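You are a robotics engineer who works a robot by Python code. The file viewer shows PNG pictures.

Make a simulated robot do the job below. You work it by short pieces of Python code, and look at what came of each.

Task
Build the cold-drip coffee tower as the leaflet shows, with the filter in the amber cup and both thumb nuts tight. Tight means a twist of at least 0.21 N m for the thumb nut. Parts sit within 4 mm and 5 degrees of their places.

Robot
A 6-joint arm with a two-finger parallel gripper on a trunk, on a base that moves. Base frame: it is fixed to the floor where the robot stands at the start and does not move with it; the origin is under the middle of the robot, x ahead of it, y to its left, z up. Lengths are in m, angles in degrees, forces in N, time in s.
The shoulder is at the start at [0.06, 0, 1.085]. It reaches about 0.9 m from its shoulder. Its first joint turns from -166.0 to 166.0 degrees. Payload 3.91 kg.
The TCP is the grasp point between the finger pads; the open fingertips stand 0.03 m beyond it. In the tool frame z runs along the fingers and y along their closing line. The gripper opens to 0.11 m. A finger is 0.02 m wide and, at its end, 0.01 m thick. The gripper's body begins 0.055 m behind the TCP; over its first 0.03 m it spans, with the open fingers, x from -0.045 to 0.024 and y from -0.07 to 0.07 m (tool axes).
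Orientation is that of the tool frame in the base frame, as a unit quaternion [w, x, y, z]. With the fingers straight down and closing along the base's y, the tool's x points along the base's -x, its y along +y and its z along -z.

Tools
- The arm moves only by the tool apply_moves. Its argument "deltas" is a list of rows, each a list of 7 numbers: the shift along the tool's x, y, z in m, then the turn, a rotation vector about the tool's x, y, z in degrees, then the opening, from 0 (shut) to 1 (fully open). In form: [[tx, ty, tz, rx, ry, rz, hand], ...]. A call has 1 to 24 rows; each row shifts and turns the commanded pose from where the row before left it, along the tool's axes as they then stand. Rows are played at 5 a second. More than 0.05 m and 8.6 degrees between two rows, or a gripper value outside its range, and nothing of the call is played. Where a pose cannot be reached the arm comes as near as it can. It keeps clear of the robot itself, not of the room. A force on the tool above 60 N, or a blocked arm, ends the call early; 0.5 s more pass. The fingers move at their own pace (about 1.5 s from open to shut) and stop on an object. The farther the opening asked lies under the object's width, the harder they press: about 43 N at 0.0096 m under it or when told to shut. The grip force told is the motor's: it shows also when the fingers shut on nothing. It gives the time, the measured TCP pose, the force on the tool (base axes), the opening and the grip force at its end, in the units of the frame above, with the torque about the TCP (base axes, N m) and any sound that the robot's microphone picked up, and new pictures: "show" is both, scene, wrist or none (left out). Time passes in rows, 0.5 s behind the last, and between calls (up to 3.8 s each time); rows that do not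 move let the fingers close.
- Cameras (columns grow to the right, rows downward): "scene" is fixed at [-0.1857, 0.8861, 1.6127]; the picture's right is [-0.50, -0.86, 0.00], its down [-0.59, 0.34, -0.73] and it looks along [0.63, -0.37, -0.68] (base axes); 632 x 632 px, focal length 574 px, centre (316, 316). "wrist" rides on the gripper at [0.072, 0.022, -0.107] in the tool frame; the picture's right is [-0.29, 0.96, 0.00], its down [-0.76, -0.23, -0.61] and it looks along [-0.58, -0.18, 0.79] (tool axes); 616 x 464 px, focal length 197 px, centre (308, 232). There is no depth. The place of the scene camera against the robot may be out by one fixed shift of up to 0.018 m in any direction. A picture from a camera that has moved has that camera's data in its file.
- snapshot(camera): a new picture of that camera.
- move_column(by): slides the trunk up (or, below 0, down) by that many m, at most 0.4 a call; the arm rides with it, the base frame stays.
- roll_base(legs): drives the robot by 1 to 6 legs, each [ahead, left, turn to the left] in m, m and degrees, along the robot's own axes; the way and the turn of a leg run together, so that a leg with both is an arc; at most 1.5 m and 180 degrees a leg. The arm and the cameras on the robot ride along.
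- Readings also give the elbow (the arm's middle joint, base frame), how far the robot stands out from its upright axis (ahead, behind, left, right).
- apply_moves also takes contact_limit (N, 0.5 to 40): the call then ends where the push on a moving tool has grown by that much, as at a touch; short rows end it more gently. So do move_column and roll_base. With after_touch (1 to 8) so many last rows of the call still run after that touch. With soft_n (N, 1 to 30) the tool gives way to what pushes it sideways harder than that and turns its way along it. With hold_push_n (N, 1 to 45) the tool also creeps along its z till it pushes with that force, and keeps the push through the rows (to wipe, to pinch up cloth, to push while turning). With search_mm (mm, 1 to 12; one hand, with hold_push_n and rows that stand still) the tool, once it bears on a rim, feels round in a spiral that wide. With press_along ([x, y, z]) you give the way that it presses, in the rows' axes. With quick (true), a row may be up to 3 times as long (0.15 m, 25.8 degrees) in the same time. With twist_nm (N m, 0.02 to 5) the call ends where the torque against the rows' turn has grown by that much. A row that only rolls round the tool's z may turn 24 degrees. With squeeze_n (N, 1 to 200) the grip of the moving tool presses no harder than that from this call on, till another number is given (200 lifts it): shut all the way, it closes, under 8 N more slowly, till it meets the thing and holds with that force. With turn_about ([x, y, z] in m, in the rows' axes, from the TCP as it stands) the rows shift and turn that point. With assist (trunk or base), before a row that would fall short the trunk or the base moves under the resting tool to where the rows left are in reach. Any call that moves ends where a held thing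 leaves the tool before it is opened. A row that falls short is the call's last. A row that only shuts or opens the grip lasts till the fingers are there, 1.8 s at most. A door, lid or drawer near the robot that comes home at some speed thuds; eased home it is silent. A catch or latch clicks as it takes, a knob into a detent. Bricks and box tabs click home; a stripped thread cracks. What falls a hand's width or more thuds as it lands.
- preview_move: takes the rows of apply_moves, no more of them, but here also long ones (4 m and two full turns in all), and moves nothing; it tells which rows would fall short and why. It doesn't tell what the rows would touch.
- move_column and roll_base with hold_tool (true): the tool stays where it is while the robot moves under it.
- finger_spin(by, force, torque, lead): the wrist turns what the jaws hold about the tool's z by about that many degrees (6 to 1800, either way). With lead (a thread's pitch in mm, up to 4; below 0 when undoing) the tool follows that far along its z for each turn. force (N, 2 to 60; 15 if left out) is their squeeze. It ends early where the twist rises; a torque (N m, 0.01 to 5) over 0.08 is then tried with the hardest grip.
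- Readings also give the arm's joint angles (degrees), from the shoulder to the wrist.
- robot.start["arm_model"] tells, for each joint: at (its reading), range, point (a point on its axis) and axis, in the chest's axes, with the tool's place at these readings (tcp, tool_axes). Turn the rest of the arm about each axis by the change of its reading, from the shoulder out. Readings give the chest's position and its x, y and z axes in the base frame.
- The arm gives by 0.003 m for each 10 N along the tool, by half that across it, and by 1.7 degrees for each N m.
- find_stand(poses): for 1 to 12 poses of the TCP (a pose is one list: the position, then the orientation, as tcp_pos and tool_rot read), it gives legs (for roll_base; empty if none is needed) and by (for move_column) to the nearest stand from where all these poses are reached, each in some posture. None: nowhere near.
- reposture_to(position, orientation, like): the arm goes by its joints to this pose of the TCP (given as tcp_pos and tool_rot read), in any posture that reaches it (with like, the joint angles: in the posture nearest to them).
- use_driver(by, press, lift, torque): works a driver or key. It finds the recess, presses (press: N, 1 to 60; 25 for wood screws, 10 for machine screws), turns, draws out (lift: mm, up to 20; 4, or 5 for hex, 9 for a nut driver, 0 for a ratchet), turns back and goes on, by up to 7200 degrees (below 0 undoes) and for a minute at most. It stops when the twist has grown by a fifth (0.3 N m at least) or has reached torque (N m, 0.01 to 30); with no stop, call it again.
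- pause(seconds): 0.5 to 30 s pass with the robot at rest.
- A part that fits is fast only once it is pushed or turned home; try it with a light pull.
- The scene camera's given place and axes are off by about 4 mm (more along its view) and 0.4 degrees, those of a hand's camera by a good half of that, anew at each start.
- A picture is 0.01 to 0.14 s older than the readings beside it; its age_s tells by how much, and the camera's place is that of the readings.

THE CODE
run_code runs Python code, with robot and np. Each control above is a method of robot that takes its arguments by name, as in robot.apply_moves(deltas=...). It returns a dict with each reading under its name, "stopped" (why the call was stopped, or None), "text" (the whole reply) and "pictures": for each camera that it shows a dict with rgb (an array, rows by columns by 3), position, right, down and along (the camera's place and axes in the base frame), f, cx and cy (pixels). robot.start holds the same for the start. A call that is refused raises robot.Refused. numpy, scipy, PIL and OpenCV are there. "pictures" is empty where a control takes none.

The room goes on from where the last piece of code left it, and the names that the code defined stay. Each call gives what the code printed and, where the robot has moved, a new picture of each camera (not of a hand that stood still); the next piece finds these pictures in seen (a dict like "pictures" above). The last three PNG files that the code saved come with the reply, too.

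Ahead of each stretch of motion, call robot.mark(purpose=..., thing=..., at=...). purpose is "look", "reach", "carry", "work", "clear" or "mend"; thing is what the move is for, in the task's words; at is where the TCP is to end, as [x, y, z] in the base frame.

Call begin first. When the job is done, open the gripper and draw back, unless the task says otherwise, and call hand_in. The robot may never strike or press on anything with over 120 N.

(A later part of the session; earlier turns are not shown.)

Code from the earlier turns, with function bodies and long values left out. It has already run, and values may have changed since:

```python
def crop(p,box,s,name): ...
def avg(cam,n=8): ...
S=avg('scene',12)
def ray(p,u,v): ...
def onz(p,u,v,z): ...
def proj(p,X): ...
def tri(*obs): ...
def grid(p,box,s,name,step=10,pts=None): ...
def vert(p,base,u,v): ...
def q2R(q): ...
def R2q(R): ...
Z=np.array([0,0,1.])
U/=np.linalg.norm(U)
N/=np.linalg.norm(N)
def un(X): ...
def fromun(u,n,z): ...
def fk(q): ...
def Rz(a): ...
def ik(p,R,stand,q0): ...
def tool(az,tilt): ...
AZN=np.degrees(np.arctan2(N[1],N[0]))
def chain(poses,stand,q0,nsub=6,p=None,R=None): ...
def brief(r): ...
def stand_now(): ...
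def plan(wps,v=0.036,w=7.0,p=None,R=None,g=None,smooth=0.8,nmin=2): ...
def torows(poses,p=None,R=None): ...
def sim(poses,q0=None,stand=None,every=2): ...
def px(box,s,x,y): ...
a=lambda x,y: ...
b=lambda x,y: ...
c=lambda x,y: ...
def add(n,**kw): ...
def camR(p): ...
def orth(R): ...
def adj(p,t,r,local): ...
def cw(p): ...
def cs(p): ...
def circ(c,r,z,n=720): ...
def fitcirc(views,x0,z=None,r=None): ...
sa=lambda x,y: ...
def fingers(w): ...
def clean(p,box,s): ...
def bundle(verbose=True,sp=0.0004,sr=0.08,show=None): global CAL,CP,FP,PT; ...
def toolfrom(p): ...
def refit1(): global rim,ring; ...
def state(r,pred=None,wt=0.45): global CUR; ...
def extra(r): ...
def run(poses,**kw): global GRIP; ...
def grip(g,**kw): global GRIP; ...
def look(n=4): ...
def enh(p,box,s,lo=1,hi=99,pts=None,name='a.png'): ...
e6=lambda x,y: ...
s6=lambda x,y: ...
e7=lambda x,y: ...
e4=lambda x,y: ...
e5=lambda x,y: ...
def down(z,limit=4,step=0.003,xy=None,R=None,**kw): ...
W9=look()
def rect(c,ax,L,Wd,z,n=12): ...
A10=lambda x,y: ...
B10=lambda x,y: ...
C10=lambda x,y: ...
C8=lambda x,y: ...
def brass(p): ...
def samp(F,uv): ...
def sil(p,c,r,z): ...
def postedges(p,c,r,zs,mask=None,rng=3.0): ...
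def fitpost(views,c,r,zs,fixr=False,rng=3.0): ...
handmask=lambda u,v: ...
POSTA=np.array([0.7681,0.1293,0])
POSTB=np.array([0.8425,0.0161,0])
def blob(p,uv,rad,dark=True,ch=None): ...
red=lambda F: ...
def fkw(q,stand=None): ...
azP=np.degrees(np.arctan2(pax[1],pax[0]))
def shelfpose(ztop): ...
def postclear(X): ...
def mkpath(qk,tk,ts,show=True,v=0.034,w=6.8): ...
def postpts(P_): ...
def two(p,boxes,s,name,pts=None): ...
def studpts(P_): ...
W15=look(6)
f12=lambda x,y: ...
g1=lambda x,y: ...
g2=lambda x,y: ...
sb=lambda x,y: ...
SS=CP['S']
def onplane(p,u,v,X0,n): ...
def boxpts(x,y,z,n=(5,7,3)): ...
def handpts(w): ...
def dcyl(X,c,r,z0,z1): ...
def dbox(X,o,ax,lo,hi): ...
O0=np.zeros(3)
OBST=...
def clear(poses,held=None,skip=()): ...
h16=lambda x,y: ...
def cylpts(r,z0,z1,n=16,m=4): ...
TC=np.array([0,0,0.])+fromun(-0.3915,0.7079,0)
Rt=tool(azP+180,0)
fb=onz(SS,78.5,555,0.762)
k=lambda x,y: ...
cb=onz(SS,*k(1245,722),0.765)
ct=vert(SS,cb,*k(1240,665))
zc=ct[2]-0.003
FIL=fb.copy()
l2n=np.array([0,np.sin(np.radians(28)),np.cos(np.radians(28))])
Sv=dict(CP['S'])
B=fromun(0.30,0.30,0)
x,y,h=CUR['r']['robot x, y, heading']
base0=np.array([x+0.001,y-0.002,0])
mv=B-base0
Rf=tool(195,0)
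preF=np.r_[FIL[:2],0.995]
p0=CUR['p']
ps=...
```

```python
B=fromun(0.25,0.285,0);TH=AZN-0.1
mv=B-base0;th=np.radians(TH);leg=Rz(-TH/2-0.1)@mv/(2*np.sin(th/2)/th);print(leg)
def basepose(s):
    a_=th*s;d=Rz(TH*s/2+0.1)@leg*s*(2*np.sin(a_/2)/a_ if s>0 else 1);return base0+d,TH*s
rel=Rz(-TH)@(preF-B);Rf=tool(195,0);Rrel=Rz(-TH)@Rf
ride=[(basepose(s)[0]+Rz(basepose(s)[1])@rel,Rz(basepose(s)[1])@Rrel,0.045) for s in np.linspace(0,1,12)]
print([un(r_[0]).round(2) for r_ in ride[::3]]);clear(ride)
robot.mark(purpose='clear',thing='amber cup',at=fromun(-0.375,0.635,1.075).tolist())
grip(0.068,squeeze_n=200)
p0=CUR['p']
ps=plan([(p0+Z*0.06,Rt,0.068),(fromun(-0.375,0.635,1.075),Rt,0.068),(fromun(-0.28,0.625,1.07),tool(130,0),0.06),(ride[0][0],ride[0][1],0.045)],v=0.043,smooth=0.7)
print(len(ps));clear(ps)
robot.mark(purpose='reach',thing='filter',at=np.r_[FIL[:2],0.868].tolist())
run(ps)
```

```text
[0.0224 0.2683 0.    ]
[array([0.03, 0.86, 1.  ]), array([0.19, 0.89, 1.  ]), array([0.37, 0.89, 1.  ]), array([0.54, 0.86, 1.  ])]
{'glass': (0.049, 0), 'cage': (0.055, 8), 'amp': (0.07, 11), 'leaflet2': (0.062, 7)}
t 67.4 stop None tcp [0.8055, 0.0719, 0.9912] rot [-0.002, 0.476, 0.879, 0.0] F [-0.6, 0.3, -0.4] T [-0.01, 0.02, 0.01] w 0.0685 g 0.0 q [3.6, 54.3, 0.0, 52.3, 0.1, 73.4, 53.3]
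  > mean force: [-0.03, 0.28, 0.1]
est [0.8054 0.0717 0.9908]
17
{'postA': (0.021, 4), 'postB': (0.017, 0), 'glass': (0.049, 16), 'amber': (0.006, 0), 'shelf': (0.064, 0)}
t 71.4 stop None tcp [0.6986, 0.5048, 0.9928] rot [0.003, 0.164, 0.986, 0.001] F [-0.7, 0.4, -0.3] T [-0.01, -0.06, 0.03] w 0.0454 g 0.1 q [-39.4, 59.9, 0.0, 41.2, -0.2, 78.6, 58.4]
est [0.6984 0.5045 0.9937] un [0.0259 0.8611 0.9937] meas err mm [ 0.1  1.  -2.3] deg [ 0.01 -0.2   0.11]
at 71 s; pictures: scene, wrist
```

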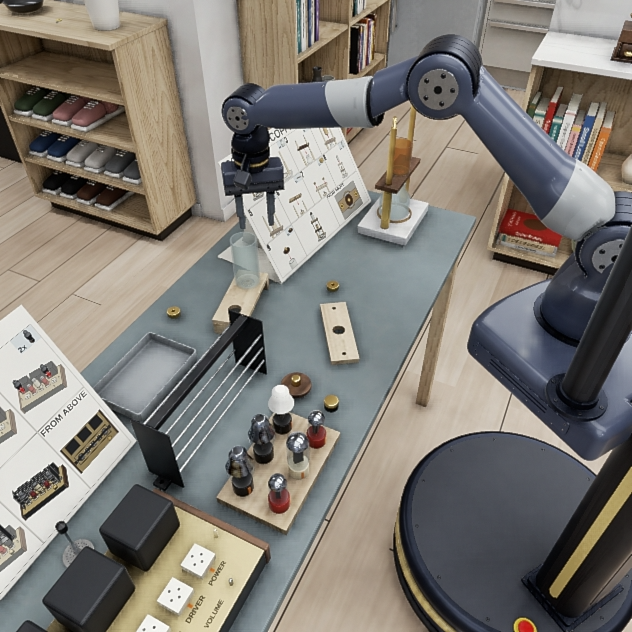

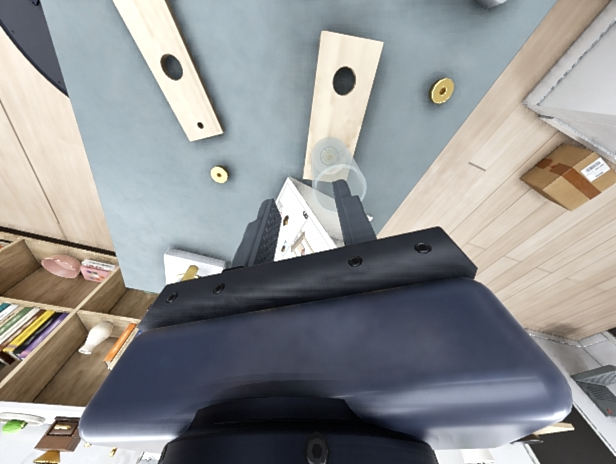

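```python
W20=look(4)
top=fromun(0.447,0.881,0.763)+(N*l2n[1]+Z*l2n[2])*0.30;print(proj(SS,top))
assert np.linalg.norm(proj(SS,top)-[22,305.5])<12
r=state(robot.roll_base(legs=[[float(leg[0]),float(leg[1]),float(TH)]]));print(r['text']);print(un(CUR['p']))
W21=look(6);c21=cw(W21)
grid(c21,(220,70,400,260),6.5,'a.png',pts=proj(c21,np.r_[circ(FIL,0.0225,0.763,16),circ(FIL,0.007,0.847,8)]))
```

```text
[ 23.0912 306.169 ]
time_s: 73.3
tcp_pos: [0.3199, 0.9999, 0.9922]
tool_rot: [0.004, -0.134, 0.991, 0.001]
force: [-0.2, 0.7, 0.5]
ft_torque: [-0.04, -0.06, -0.04]
gripper_width: 0.0454
grasp_force: 0.1
joint angles: [-39.3, 59.7, 0.0, 41.5, -0.2, 78.4, 58.3]
elbow: [0.2302, 0.684, 1.2971]
trunk travel left (down, up): [-0.525, 0.065]
robot x, y, heading: [0.1011, 0.3621, 34.3]
stands out: [0.598, 0.296, 0.467, 0.296]
chest position: [0.0962, 0.3688, 1.0852]
chest axes: [[0.8249, 0.5653, -0.0008], [-0.5652, 0.8249, -0.0035], [-0.0013, 0.0034, 1.0]]
[0.6479 0.8259 0.9928]
at 73 s; pictures: scene, wrist, a.png
```

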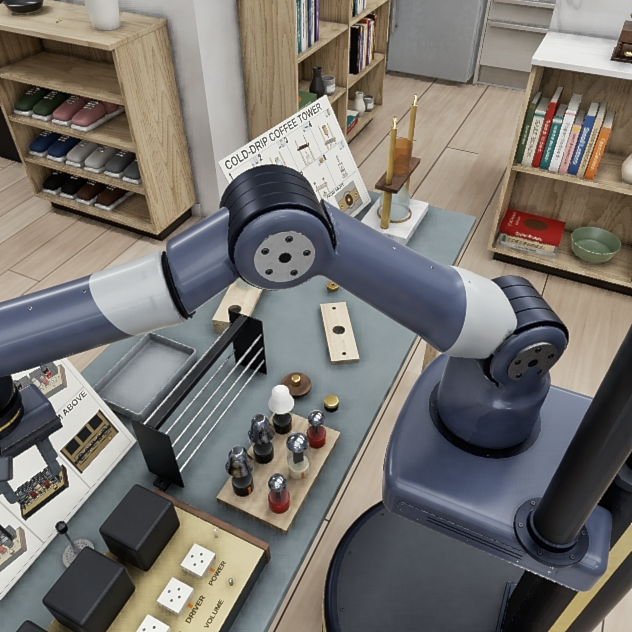

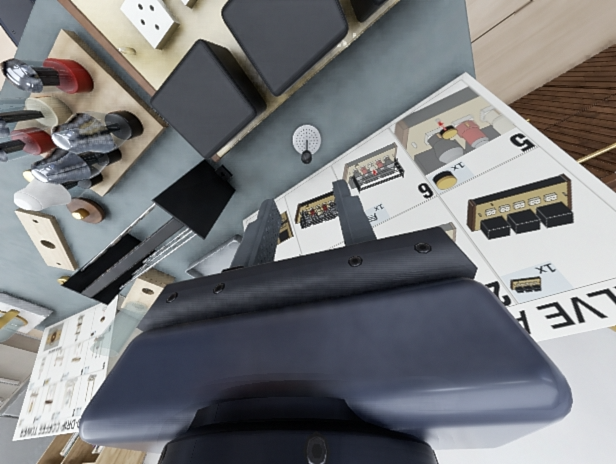

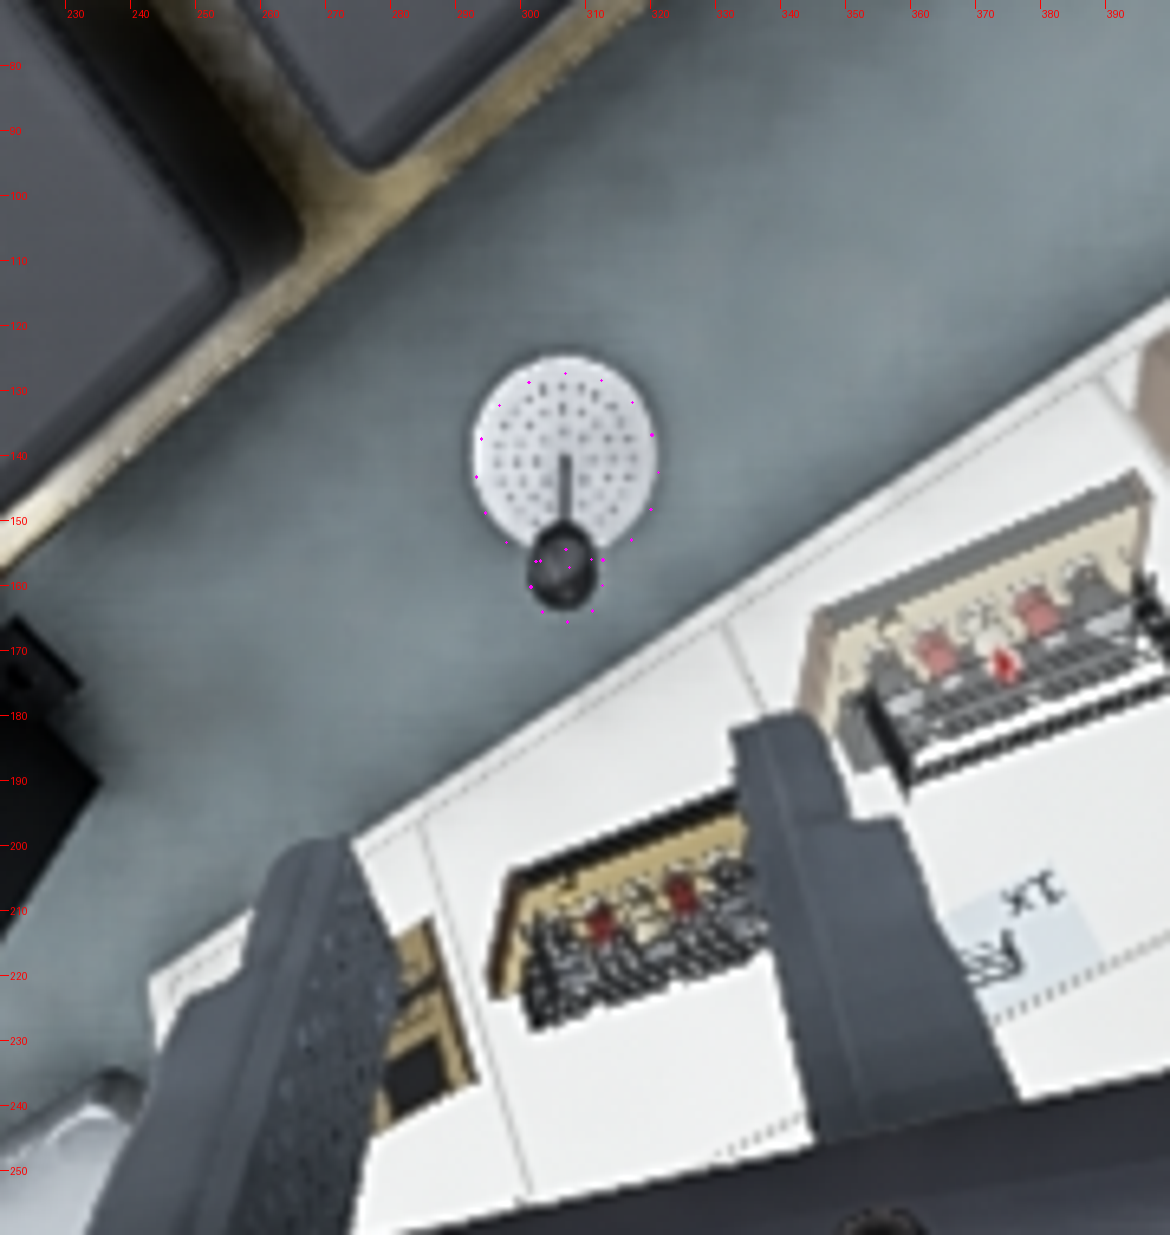

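```python
kn=tri((c21,306.5,156.9),(SS,61.7,527.3));dc=tri((c21,306.9,140.0),(SS,78.3,555.0));print(kn,dc)
d0=onz(c21,306.9,140.0,0.765);print(d0,vert(c21,d0,306.5,156.9),vert(SS,d0,61.7,527.3))
grid(S,(45,512,100,575),16,'a.png')
grid(W15,(90,215,215,330),8,'b.png')
grid(W9,(50,80,160,200),8,'c.png')
```

```text
(array([0.3201, 0.9992, 0.856 ]), array([0.0009, 0.0009])) (array([0.3199, 0.9998, 0.7729]), array([0.0004, 0.0004]))
[0.3216 1.0001 0.765 ] [0.3215 0.9999 0.8499] [0.3219 0.9987 0.854 ]
at 73 s; pictures: a.png, b.png, c.png
```

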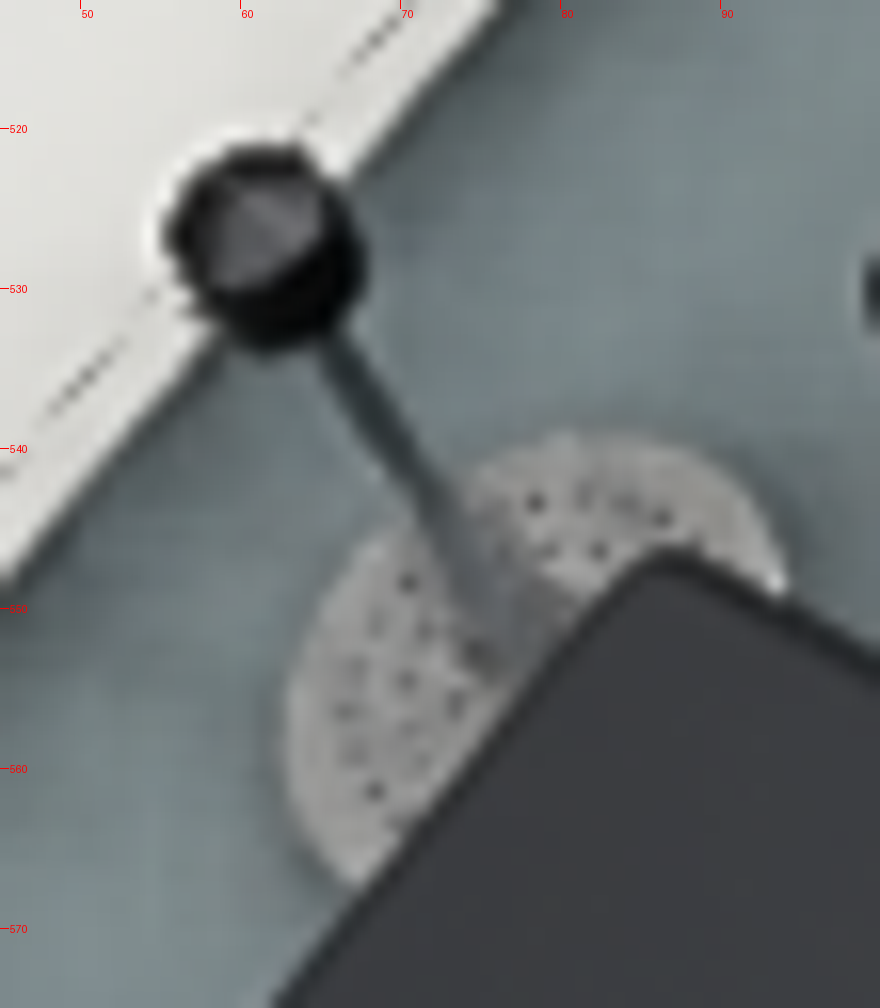

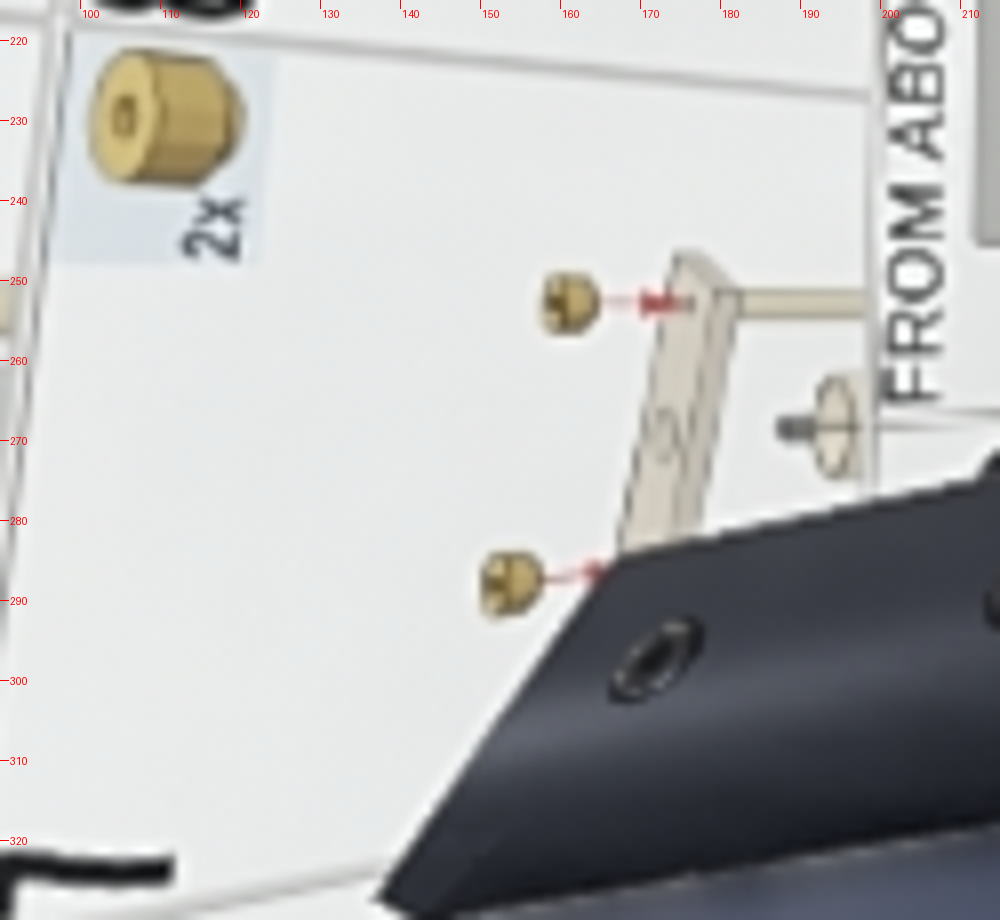

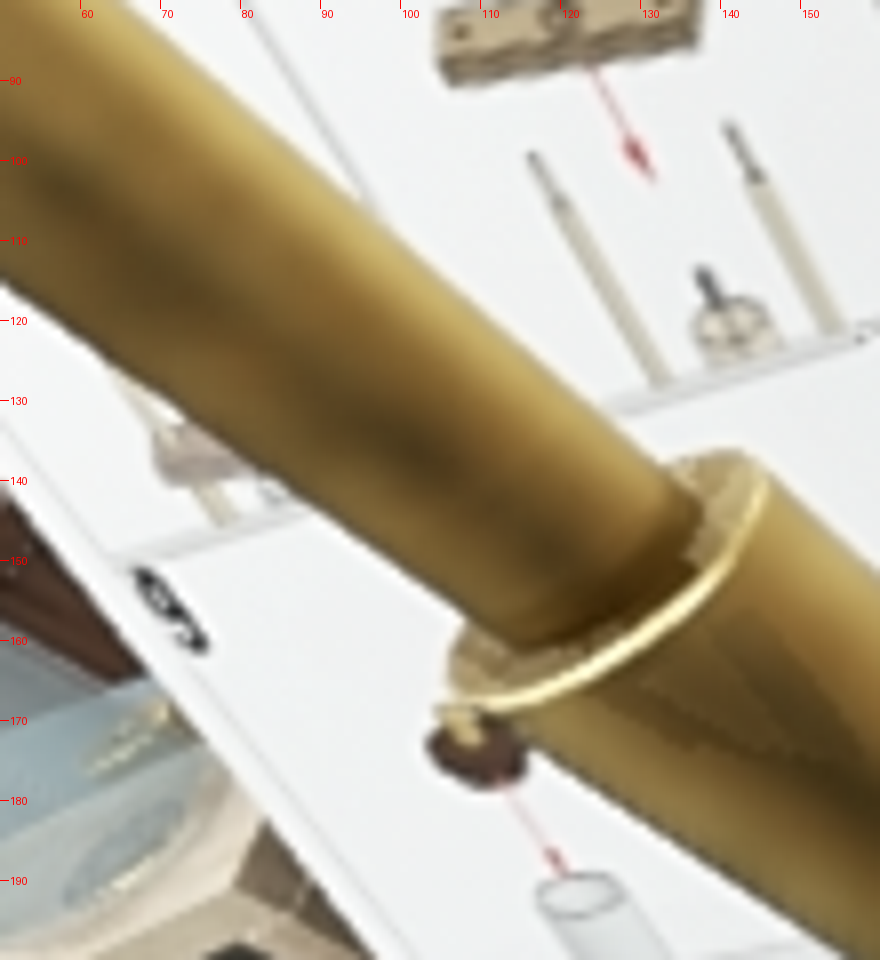

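```python
FIL=np.array([0.3208,0.9997,0.0]);Rf=tool(195,0)
robot.mark(purpose='reach',thing='filter',at=np.r_[FIL[:2],0.872].tolist())
run(plan([(FIL+Z*0.90,Rf,0.036)],v=0.028))
W22=look(6);c22=cw(W22)
grid(c22,(260,115,360,215),11,'a.png',pts=proj(c22,np.r_[circ(FIL,0.0225,0.767,16),circ(FIL,0.007,0.853,8)]))
```

```text
t 75.1 stop None tcp [0.3229, 1.0001, 0.901] rot [0.001, -0.13, 0.992, 0.001] F [0.0, -0.7, 0.0] T [0.02, 0.01, -0.03] w 0.0358 g 0.1 q [-39.2, 66.8, 0.0, 44.5, 0.1, 68.5, 58.6]
est [0.3219 1.     0.9001] un [0.6474 0.8274 0.9001] meas err mm [1.9 0.6 0.2] deg [ 0.07 -0.04  0.  ]
at 75 s; pictures: scene, wrist, a.png
```

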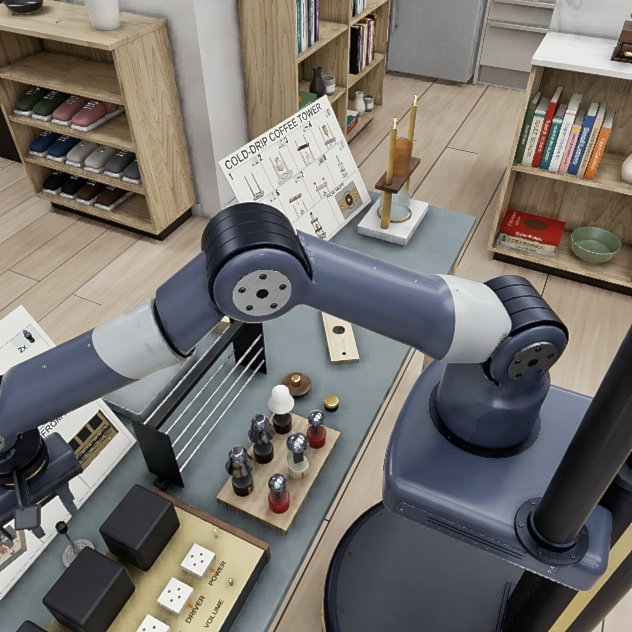

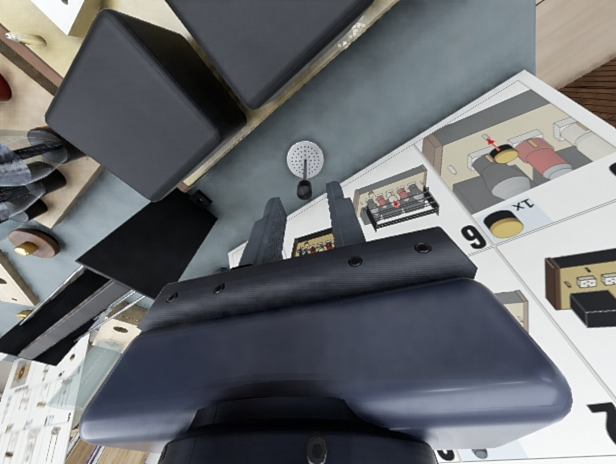

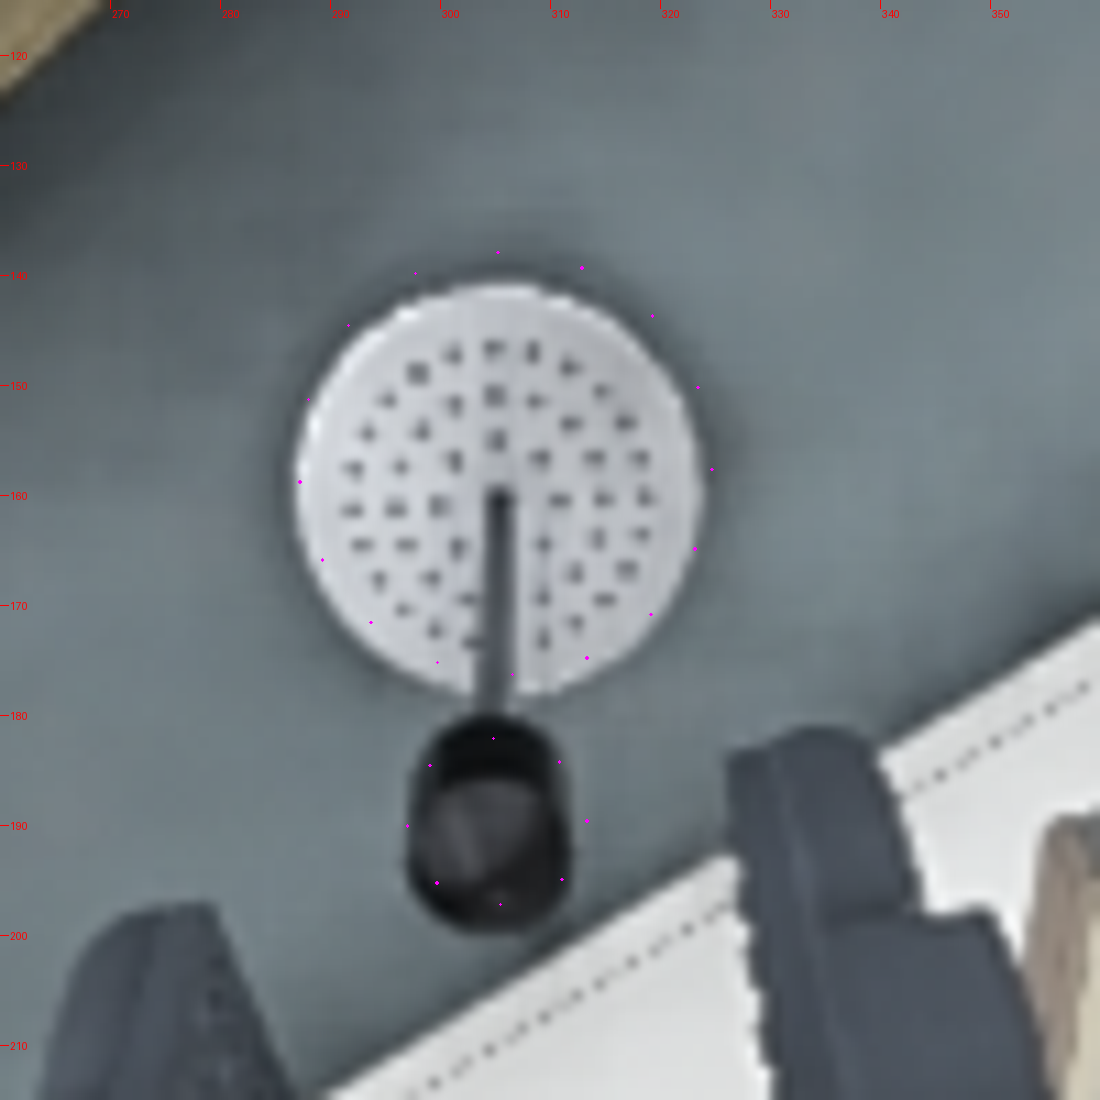

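```python
for z in (0.763,0.766,0.77):
    d1=onz(c22,305.5,160.2,z);print(z,d1,'top',vert(c22,d1,304.6,192.9),'bottom',vert(c22,d1,304.7,186.5),'W21',onz(c21,306.9,140.0,z),'dia',np.linalg.norm(onz(c22,286.7,160.2,z)-onz(c22,324,160.2,z)).round(4))
print(tri((c22,305.5,160.2),(c21,306.9,140.0)),tri((c22,304.6,189.8),(c21,306.5,156.9)),tri((c22,304.6,189.8),(SS,61.7,527.5)),tri((c22,305.5,160.2),(SS,78.3,555.0)))
```

```text
0.763 [0.3244 0.999  0.763 ] top [0.3244 0.999  0.8515] bottom [0.3244 0.9989 0.8385] W21 [0.322  1.0001 0.763 ] dia 0.0458
0.766 [0.3234 0.999  0.766 ] top [0.3234 0.9991 0.8534] bottom [0.3234 0.999  0.8406] W21 [0.3213 1.0002 0.766 ] dia 0.0452
0.77 [0.3221 0.9991 0.77  ] top [0.3221 0.9992 0.856 ] bottom [0.3221 0.9991 0.8433] W21 [0.3204 1.0002 0.77  ] dia 0.0445
(array([0.3154, 1.    , 0.7914]), array([0.0004, 0.0004])) (array([0.3201, 0.9996, 0.8543]), array([0.0004, 0.0004])) (array([0.3199, 0.9989, 0.8557]), array([0.0006, 0.0006])) (array([0.3218, 0.9994, 0.7705]), array([0.0004, 0.0004]))
at 75 s; pictures: none, as the robot has not moved
```

```python
GF=np.array([0.3231,0.9991,0.867])
run(plan([(GF,Rf,0.032)],v=0.016))
grip(0,squeeze_n=30)
W23=look(6);c23=cw(W23)
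grid(c23,(260,130,360,230),11,'a.png',pts=proj(c23,np.r_[circ(CUR['p'],0.0227,0.765,16),circ(CUR['p'],0.0065,0.853,8)]))
```

```text
t 76.4 stop None tcp [0.3226, 0.9983, 0.8667] rot [0.0, -0.13, 0.991, 0.0] F [-0.6, 0.1, 0.7] T [0.0, -0.04, -0.01] w 0.0318 g 0.0 q [-39.2, 69.6, 0.0, 44.9, 0.0, 65.4, 58.6]
est [0.323  0.9989 0.8667] un [0.6458 0.8277 0.8667] meas err mm [-0.3 -0.3 -0.6] deg [-0.    0.   -0.01]
t 77.8 stop None tcp [0.3228, 0.9992, 0.867] rot [0.0, -0.13, 0.991, -0.002] F [-0.8, -0.1, 0.3] T [-0.01, 0.04, 0.05] w 0.0128 g 25.0 q [-39.2, 69.9, 0.0, 44.3, 0.1, 66.0, 58.5]
  > mean force: [-0.02, 0.02, 0.4]
est [0.3228 0.9991 0.8669]
at 78 s; pictures: scene, wrist, a.png
```

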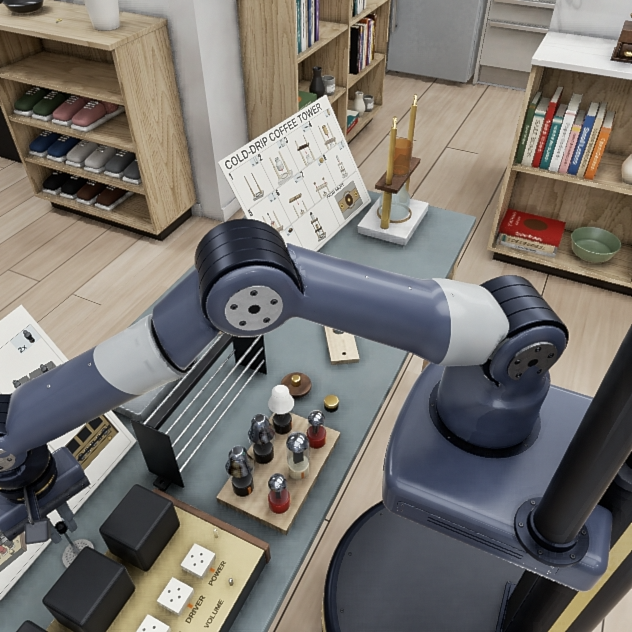

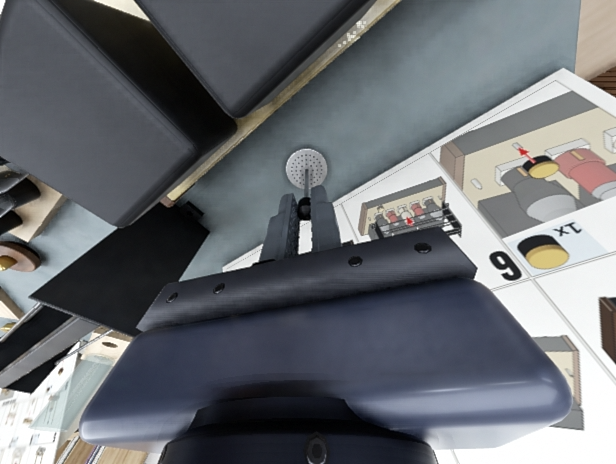

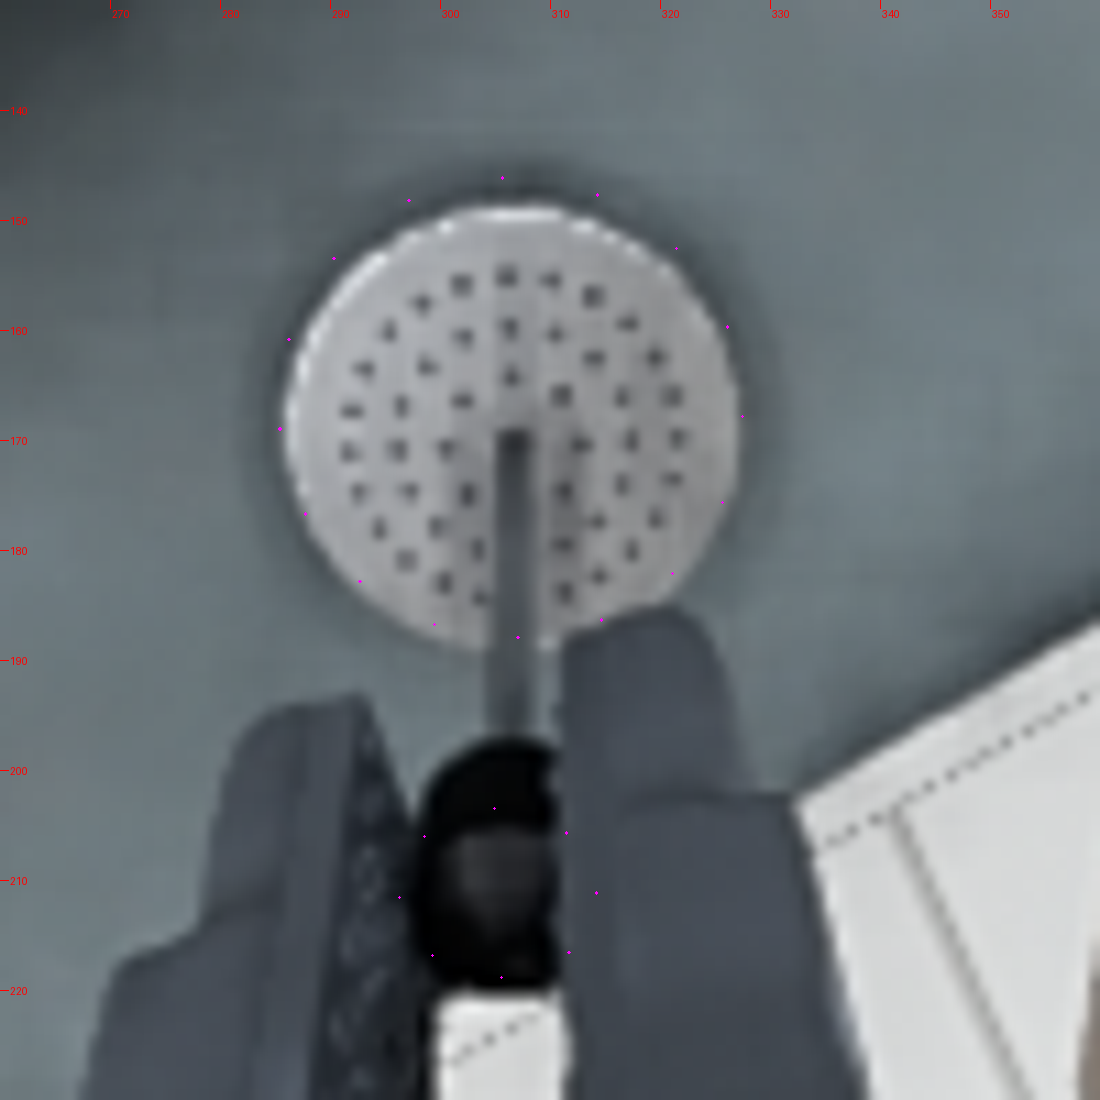

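```python
pF,RF=CUR['p'].copy(),CUR['R'].copy()
filH=pF[2]-0.761
FILP=np.r_[cylpts(0.0235,filH-0.005,filH,m=2),cylpts(0.002,0.03,filH,4)]
Cst=fromun(0.02,0.305,0);b0=np.r_[CUR['r']['chest position'][:2],0];mv=Cst-b0;hd=np.degrees(np.arctan2(CUR['r']['chest axes'][0][1],CUR['r']['chest axes'][0][0]))
leg=Rz(-hd)@mv;print(leg,hd)
Rt2=tool(azP+180,0)
front=fromun(-0.375,0.625,1.11)
ps=plan([(pF+Z*0.06-N*0.003,RF,0),(pF+Z*0.17-N*0.01,RF,0),(fromun(0.5,0.77,1.08),tool(185,0),0),(front-mv,Rt2,0)],v=0.045,smooth=0.8)
ps=[(pF+Z*0.004,RF,0)]+ps
print(len(ps));clear(ps,held=(FILP,0.013),skip=('table',));sim(ps,every=5)
clear([(front-mv*s,Rt2,0) for s in np.linspace(1,0,10)],held=(FILP,0.013))
t=robot.preview_move(deltas=torows(ps)[:24])['text'];print(t)
```

```text
[ 0.0189 -0.2291  0.    ] 34.422653301496084
26
{'cage': (0.056, 8), 'amp': (0.021, 4), 'leaflet2': (0.027, 0)}
0 [0.646 0.828 0.871] [-39.  70.   0.  44.  -0.  66.  59.] step 0 
5 [0.632 0.814 1.029] [-39.  55.   0.  45.  -0.  81.  59.] step 4 
10 [0.442 0.755 1.083] [-25.  28.   0.  80.  -0.  72.  60.] step 6 
15 [0.232 0.701 1.092] [ 3. 13.  0. 98. -0. 69. 52.] step 7 
20 [0.022 0.648 1.102] [37. 16.  0. 93. -0. 71. 38.] step 6 
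25 [-0.146  0.605  1.11 ] [57. 29.  0. 73. -0. 78. 34.] step 2 
{'postA': (0.057, 7), 'amber': (0.042, 9)}
every row is in reach
at 78 s; pictures: scene, wrist
```

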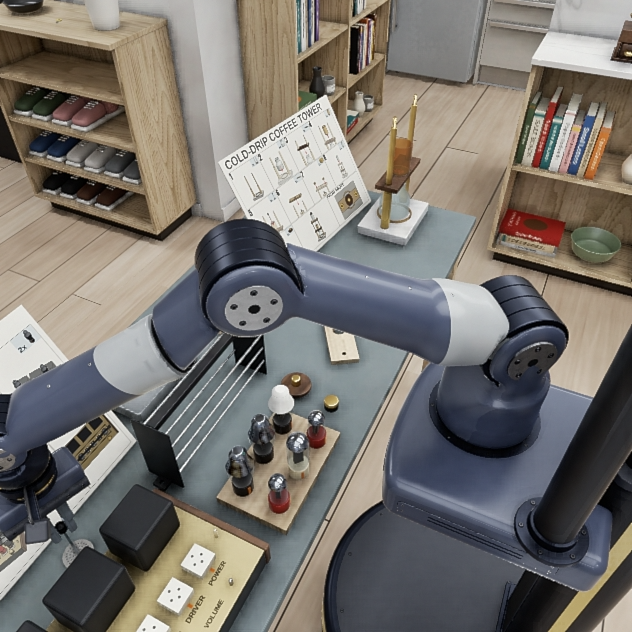

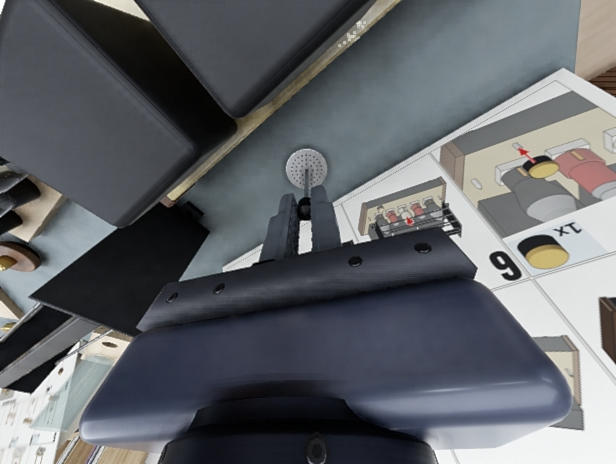

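```python
front=fromun(-0.30,0.625,1.11)
ps=plan([(pF+Z*0.17,RF,0),(fromun(0.5,0.78,1.08),tool(185,0),0),(front-mv,tool(130,0),0)],v=0.046,smooth=0.8)
ps=[(pF+Z*0.004,RF,0)]+ps;print(len(ps));clear(ps,held=(FILP,0.013),skip=('table',));assert len(ps)<=24
robot.mark(purpose='carry',thing='filter',at=(TC+Z*(0.912+filH)).tolist())
r=run(ps)
assert not r['stopped']
r=state(robot.roll_base(legs=[[float(leg[0]),float(leg[1]),0]]));print(r['text']);print(un(CUR['p']))
W24=look(6);c24=cw(W24);S24=avg('scene',6)
fx=CUR['p']+CUR['R']@np.array([-0.002,0,filH-0.004])
grid(c24,(200,60,460,260),5,'a.png',pts=proj(c24,np.r_[circ(fx,0.0227,fx[2],16),circ(TC,0.0256,0.981,16),circ(POSTA,0.003,1.072,8),circ(POSTB,0.003,1.072,8)]))
grid(cs(S24),(370,70,480,190),10,'b.png',pts=proj(cs(S24),np.r_[circ(fx,0.0227,fx[2],16)]))
```

```text
24
{'cage': (0.057, 8), 'amp': (0.022, 0), 'leaflet2': (0.027, 0)}
t 83.6 stop None tcp [0.5398, 0.2788, 1.1087] rot [-0.001, 0.424, 0.906, 0.001] F [0.2, 0.7, -1.5] T [0.01, -0.01, -0.01] w 0.0128 g 25.3 q [51.3, 20.1, 0.0, 86.0, 0.1, 73.9, 33.2]
est [0.5401 0.28   1.1095] un [-0.0712  0.6042  1.1095] meas err mm [-0.9 -0.9 -0.8] deg [ 0.06  0.05 -0.04]
time_s: 85.4
tcp_pos: [0.6847, 0.1045, 1.1093]
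tool_rot: [0.0, 0.424, 0.906, 0.0]
force: [0.8, 0.6, -0.6]
ft_torque: [0.0, 0.0, 0.01]
gripper_width: 0.0128
grasp_force: 25.2
joint angles: [51.2, 20.1, 0.0, 86.0, 0.1, 73.9, 33.3]
elbow: [0.3846, 0.1956, 1.4353]
trunk travel left (down, up): [-0.525, 0.065]
robot x, y, heading: [0.2406, 0.1897, 34.4]
stands out: [0.376, 0.296, 0.296, 0.374]
chest position: [0.2416, 0.1893, 1.0841]
chest axes: [[0.8241, 0.5664, -0.0002], [-0.5664, 0.8241, -0.0004], [-0.0001, 0.0004, 1.0]]
[-0.297   0.6258  1.1096]
at 85 s; pictures: scene, wrist, a.png, b.png
```

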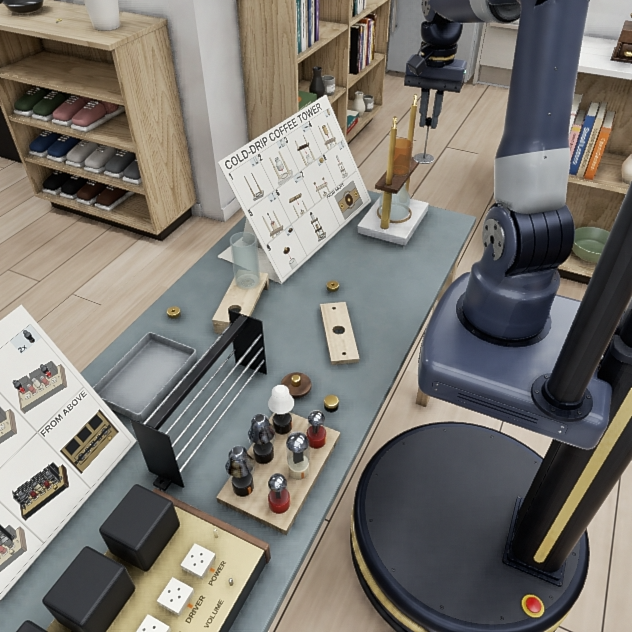

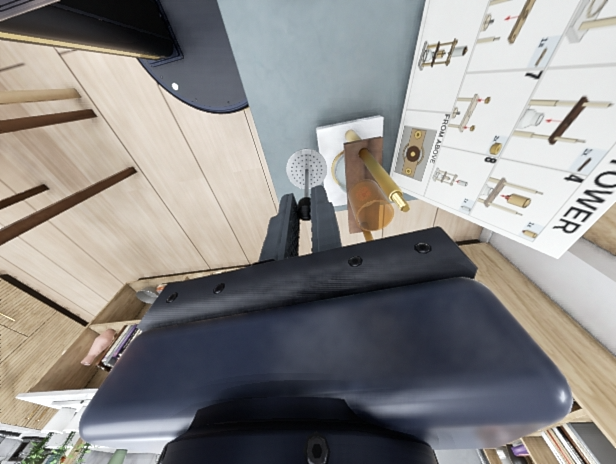

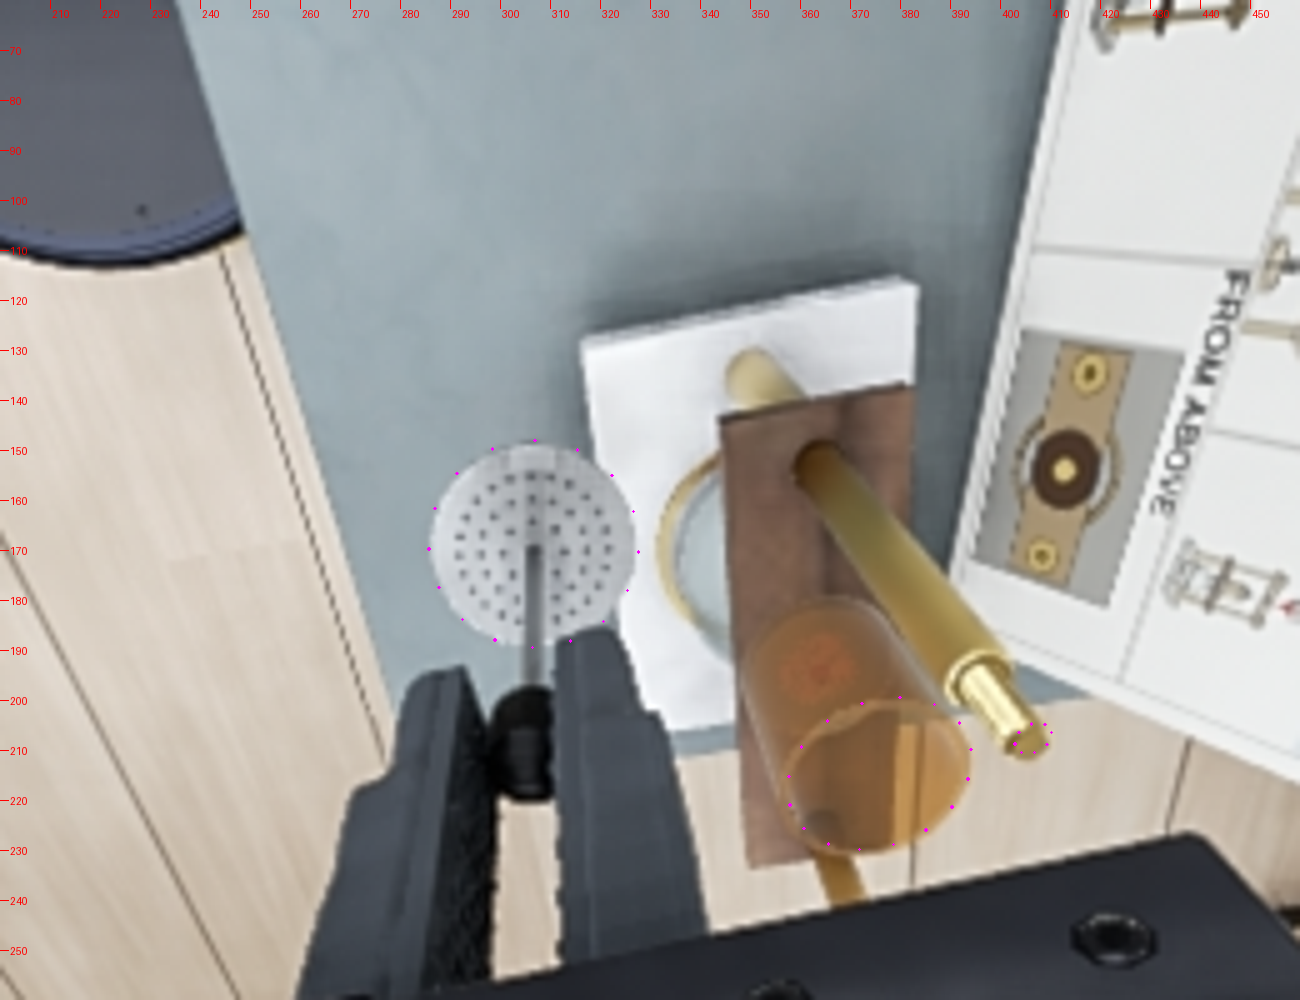

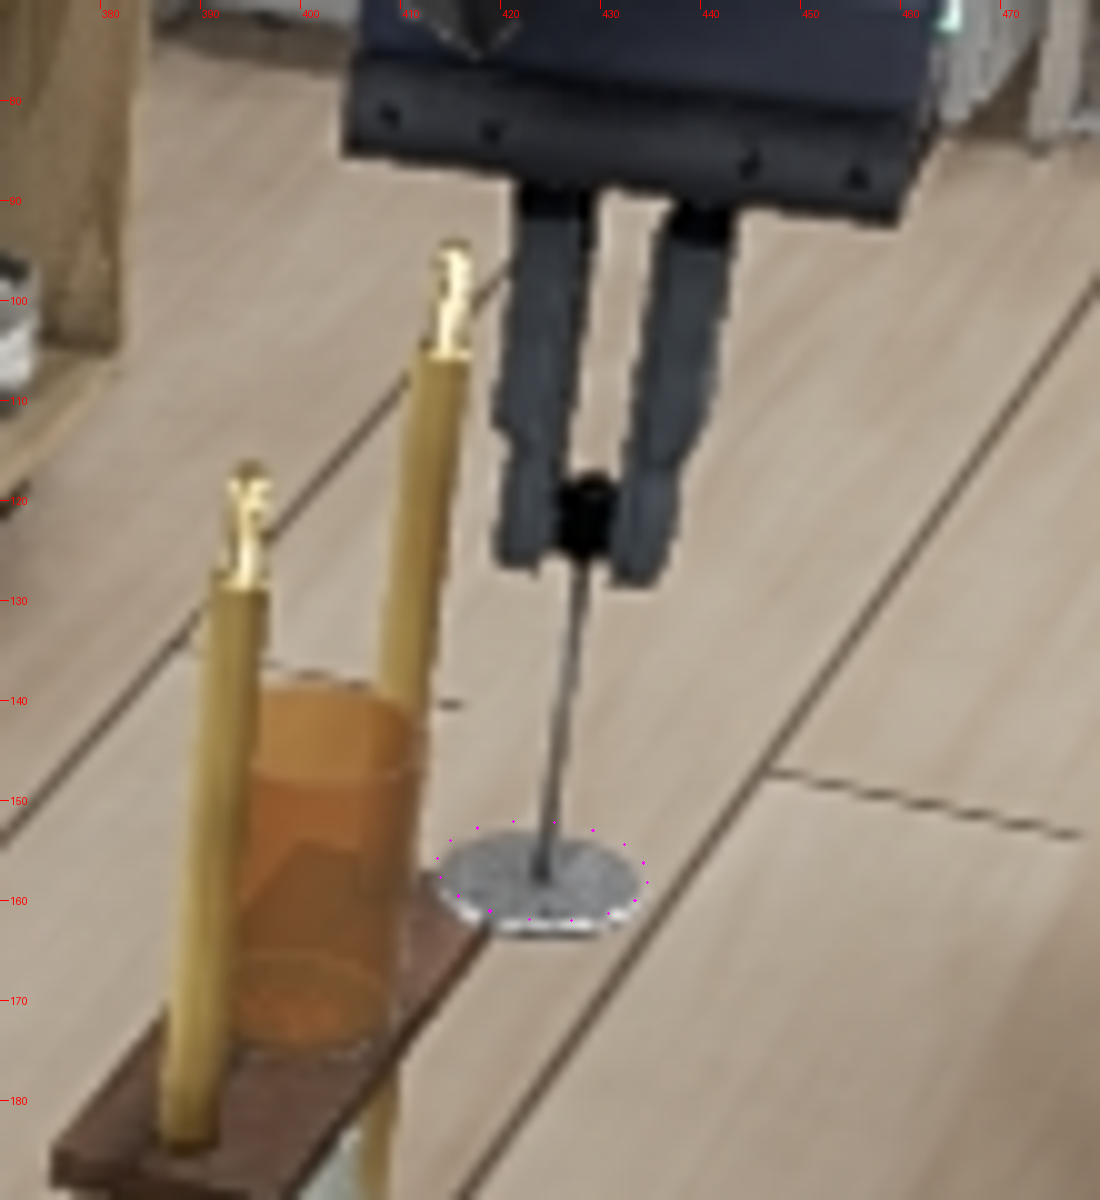

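```python
dd=tri((c24,306.7,170.0),(cs(S24),424.1,157.7));dT=CUR['R'].T@(dd[0]-CUR['p']);print(dd,dT)
print('stud',un(onz(c24,405.6,208.2,1.072)))
dT=np.array([(dT[0]-0.0022)/2,dT[1],filH-0.003])
TC=fromun(-0.3922,0.7074,0)
hovF=TC+Z*(0.981+0.010)-Rt2@dT
ps=plan([(fromun(-0.378,0.635,1.112),Rt2,0),(np.r_[hovF[:2],1.11],Rt2,0),(hovF,Rt2,0)],v=0.026,smooth=0.7);clear(ps,held=(FILP,0.013))
run(ps)
W25=look(6);c25=cw(W25);S25=avg('scene',6)
fx=CUR['p']+CUR['R']@dT
grid(c25,(255,120,355,220),11,'a.png',pts=proj(c25,np.r_[circ(TC,0.0256,0.981,16)]))
grid(cs(S25),(375,100,435,180),12,'b.png',pts=proj(cs(S25),np.r_[circ(fx,0.0227,fx[2],12),circ(TC,0.0256,0.981,12)]))
```

```text
(array([0.6862, 0.1033, 1.0059]), array([0.0002, 0.0002])) [-0.0024 -0.      0.1037]
stud [-0.3242  0.7076  1.072 ]
{'postA': (0.035, 7), 'postB': (0.039, 8), 'amber': (0.007, 8)}
t 87.6 stop None tcp [0.8053, 0.0737, 1.093] rot [-0.001, 0.474, 0.88, 0.002] F [0.1, 0.2, -0.5] T [0.0, 0.01, 0.01] w 0.0128 g 25.6 q [50.8, 39.5, 0.0, 60.2, 0.2, 80.4, 40.2]
est [0.8046 0.0736 1.0935] un [-0.3904  0.7074  1.0935] meas err mm [ 0.4 -0.8 -0.8] deg [0.13 0.   0.1 ]
at 88 s; pictures: scene, wrist, a.png, b.png
```

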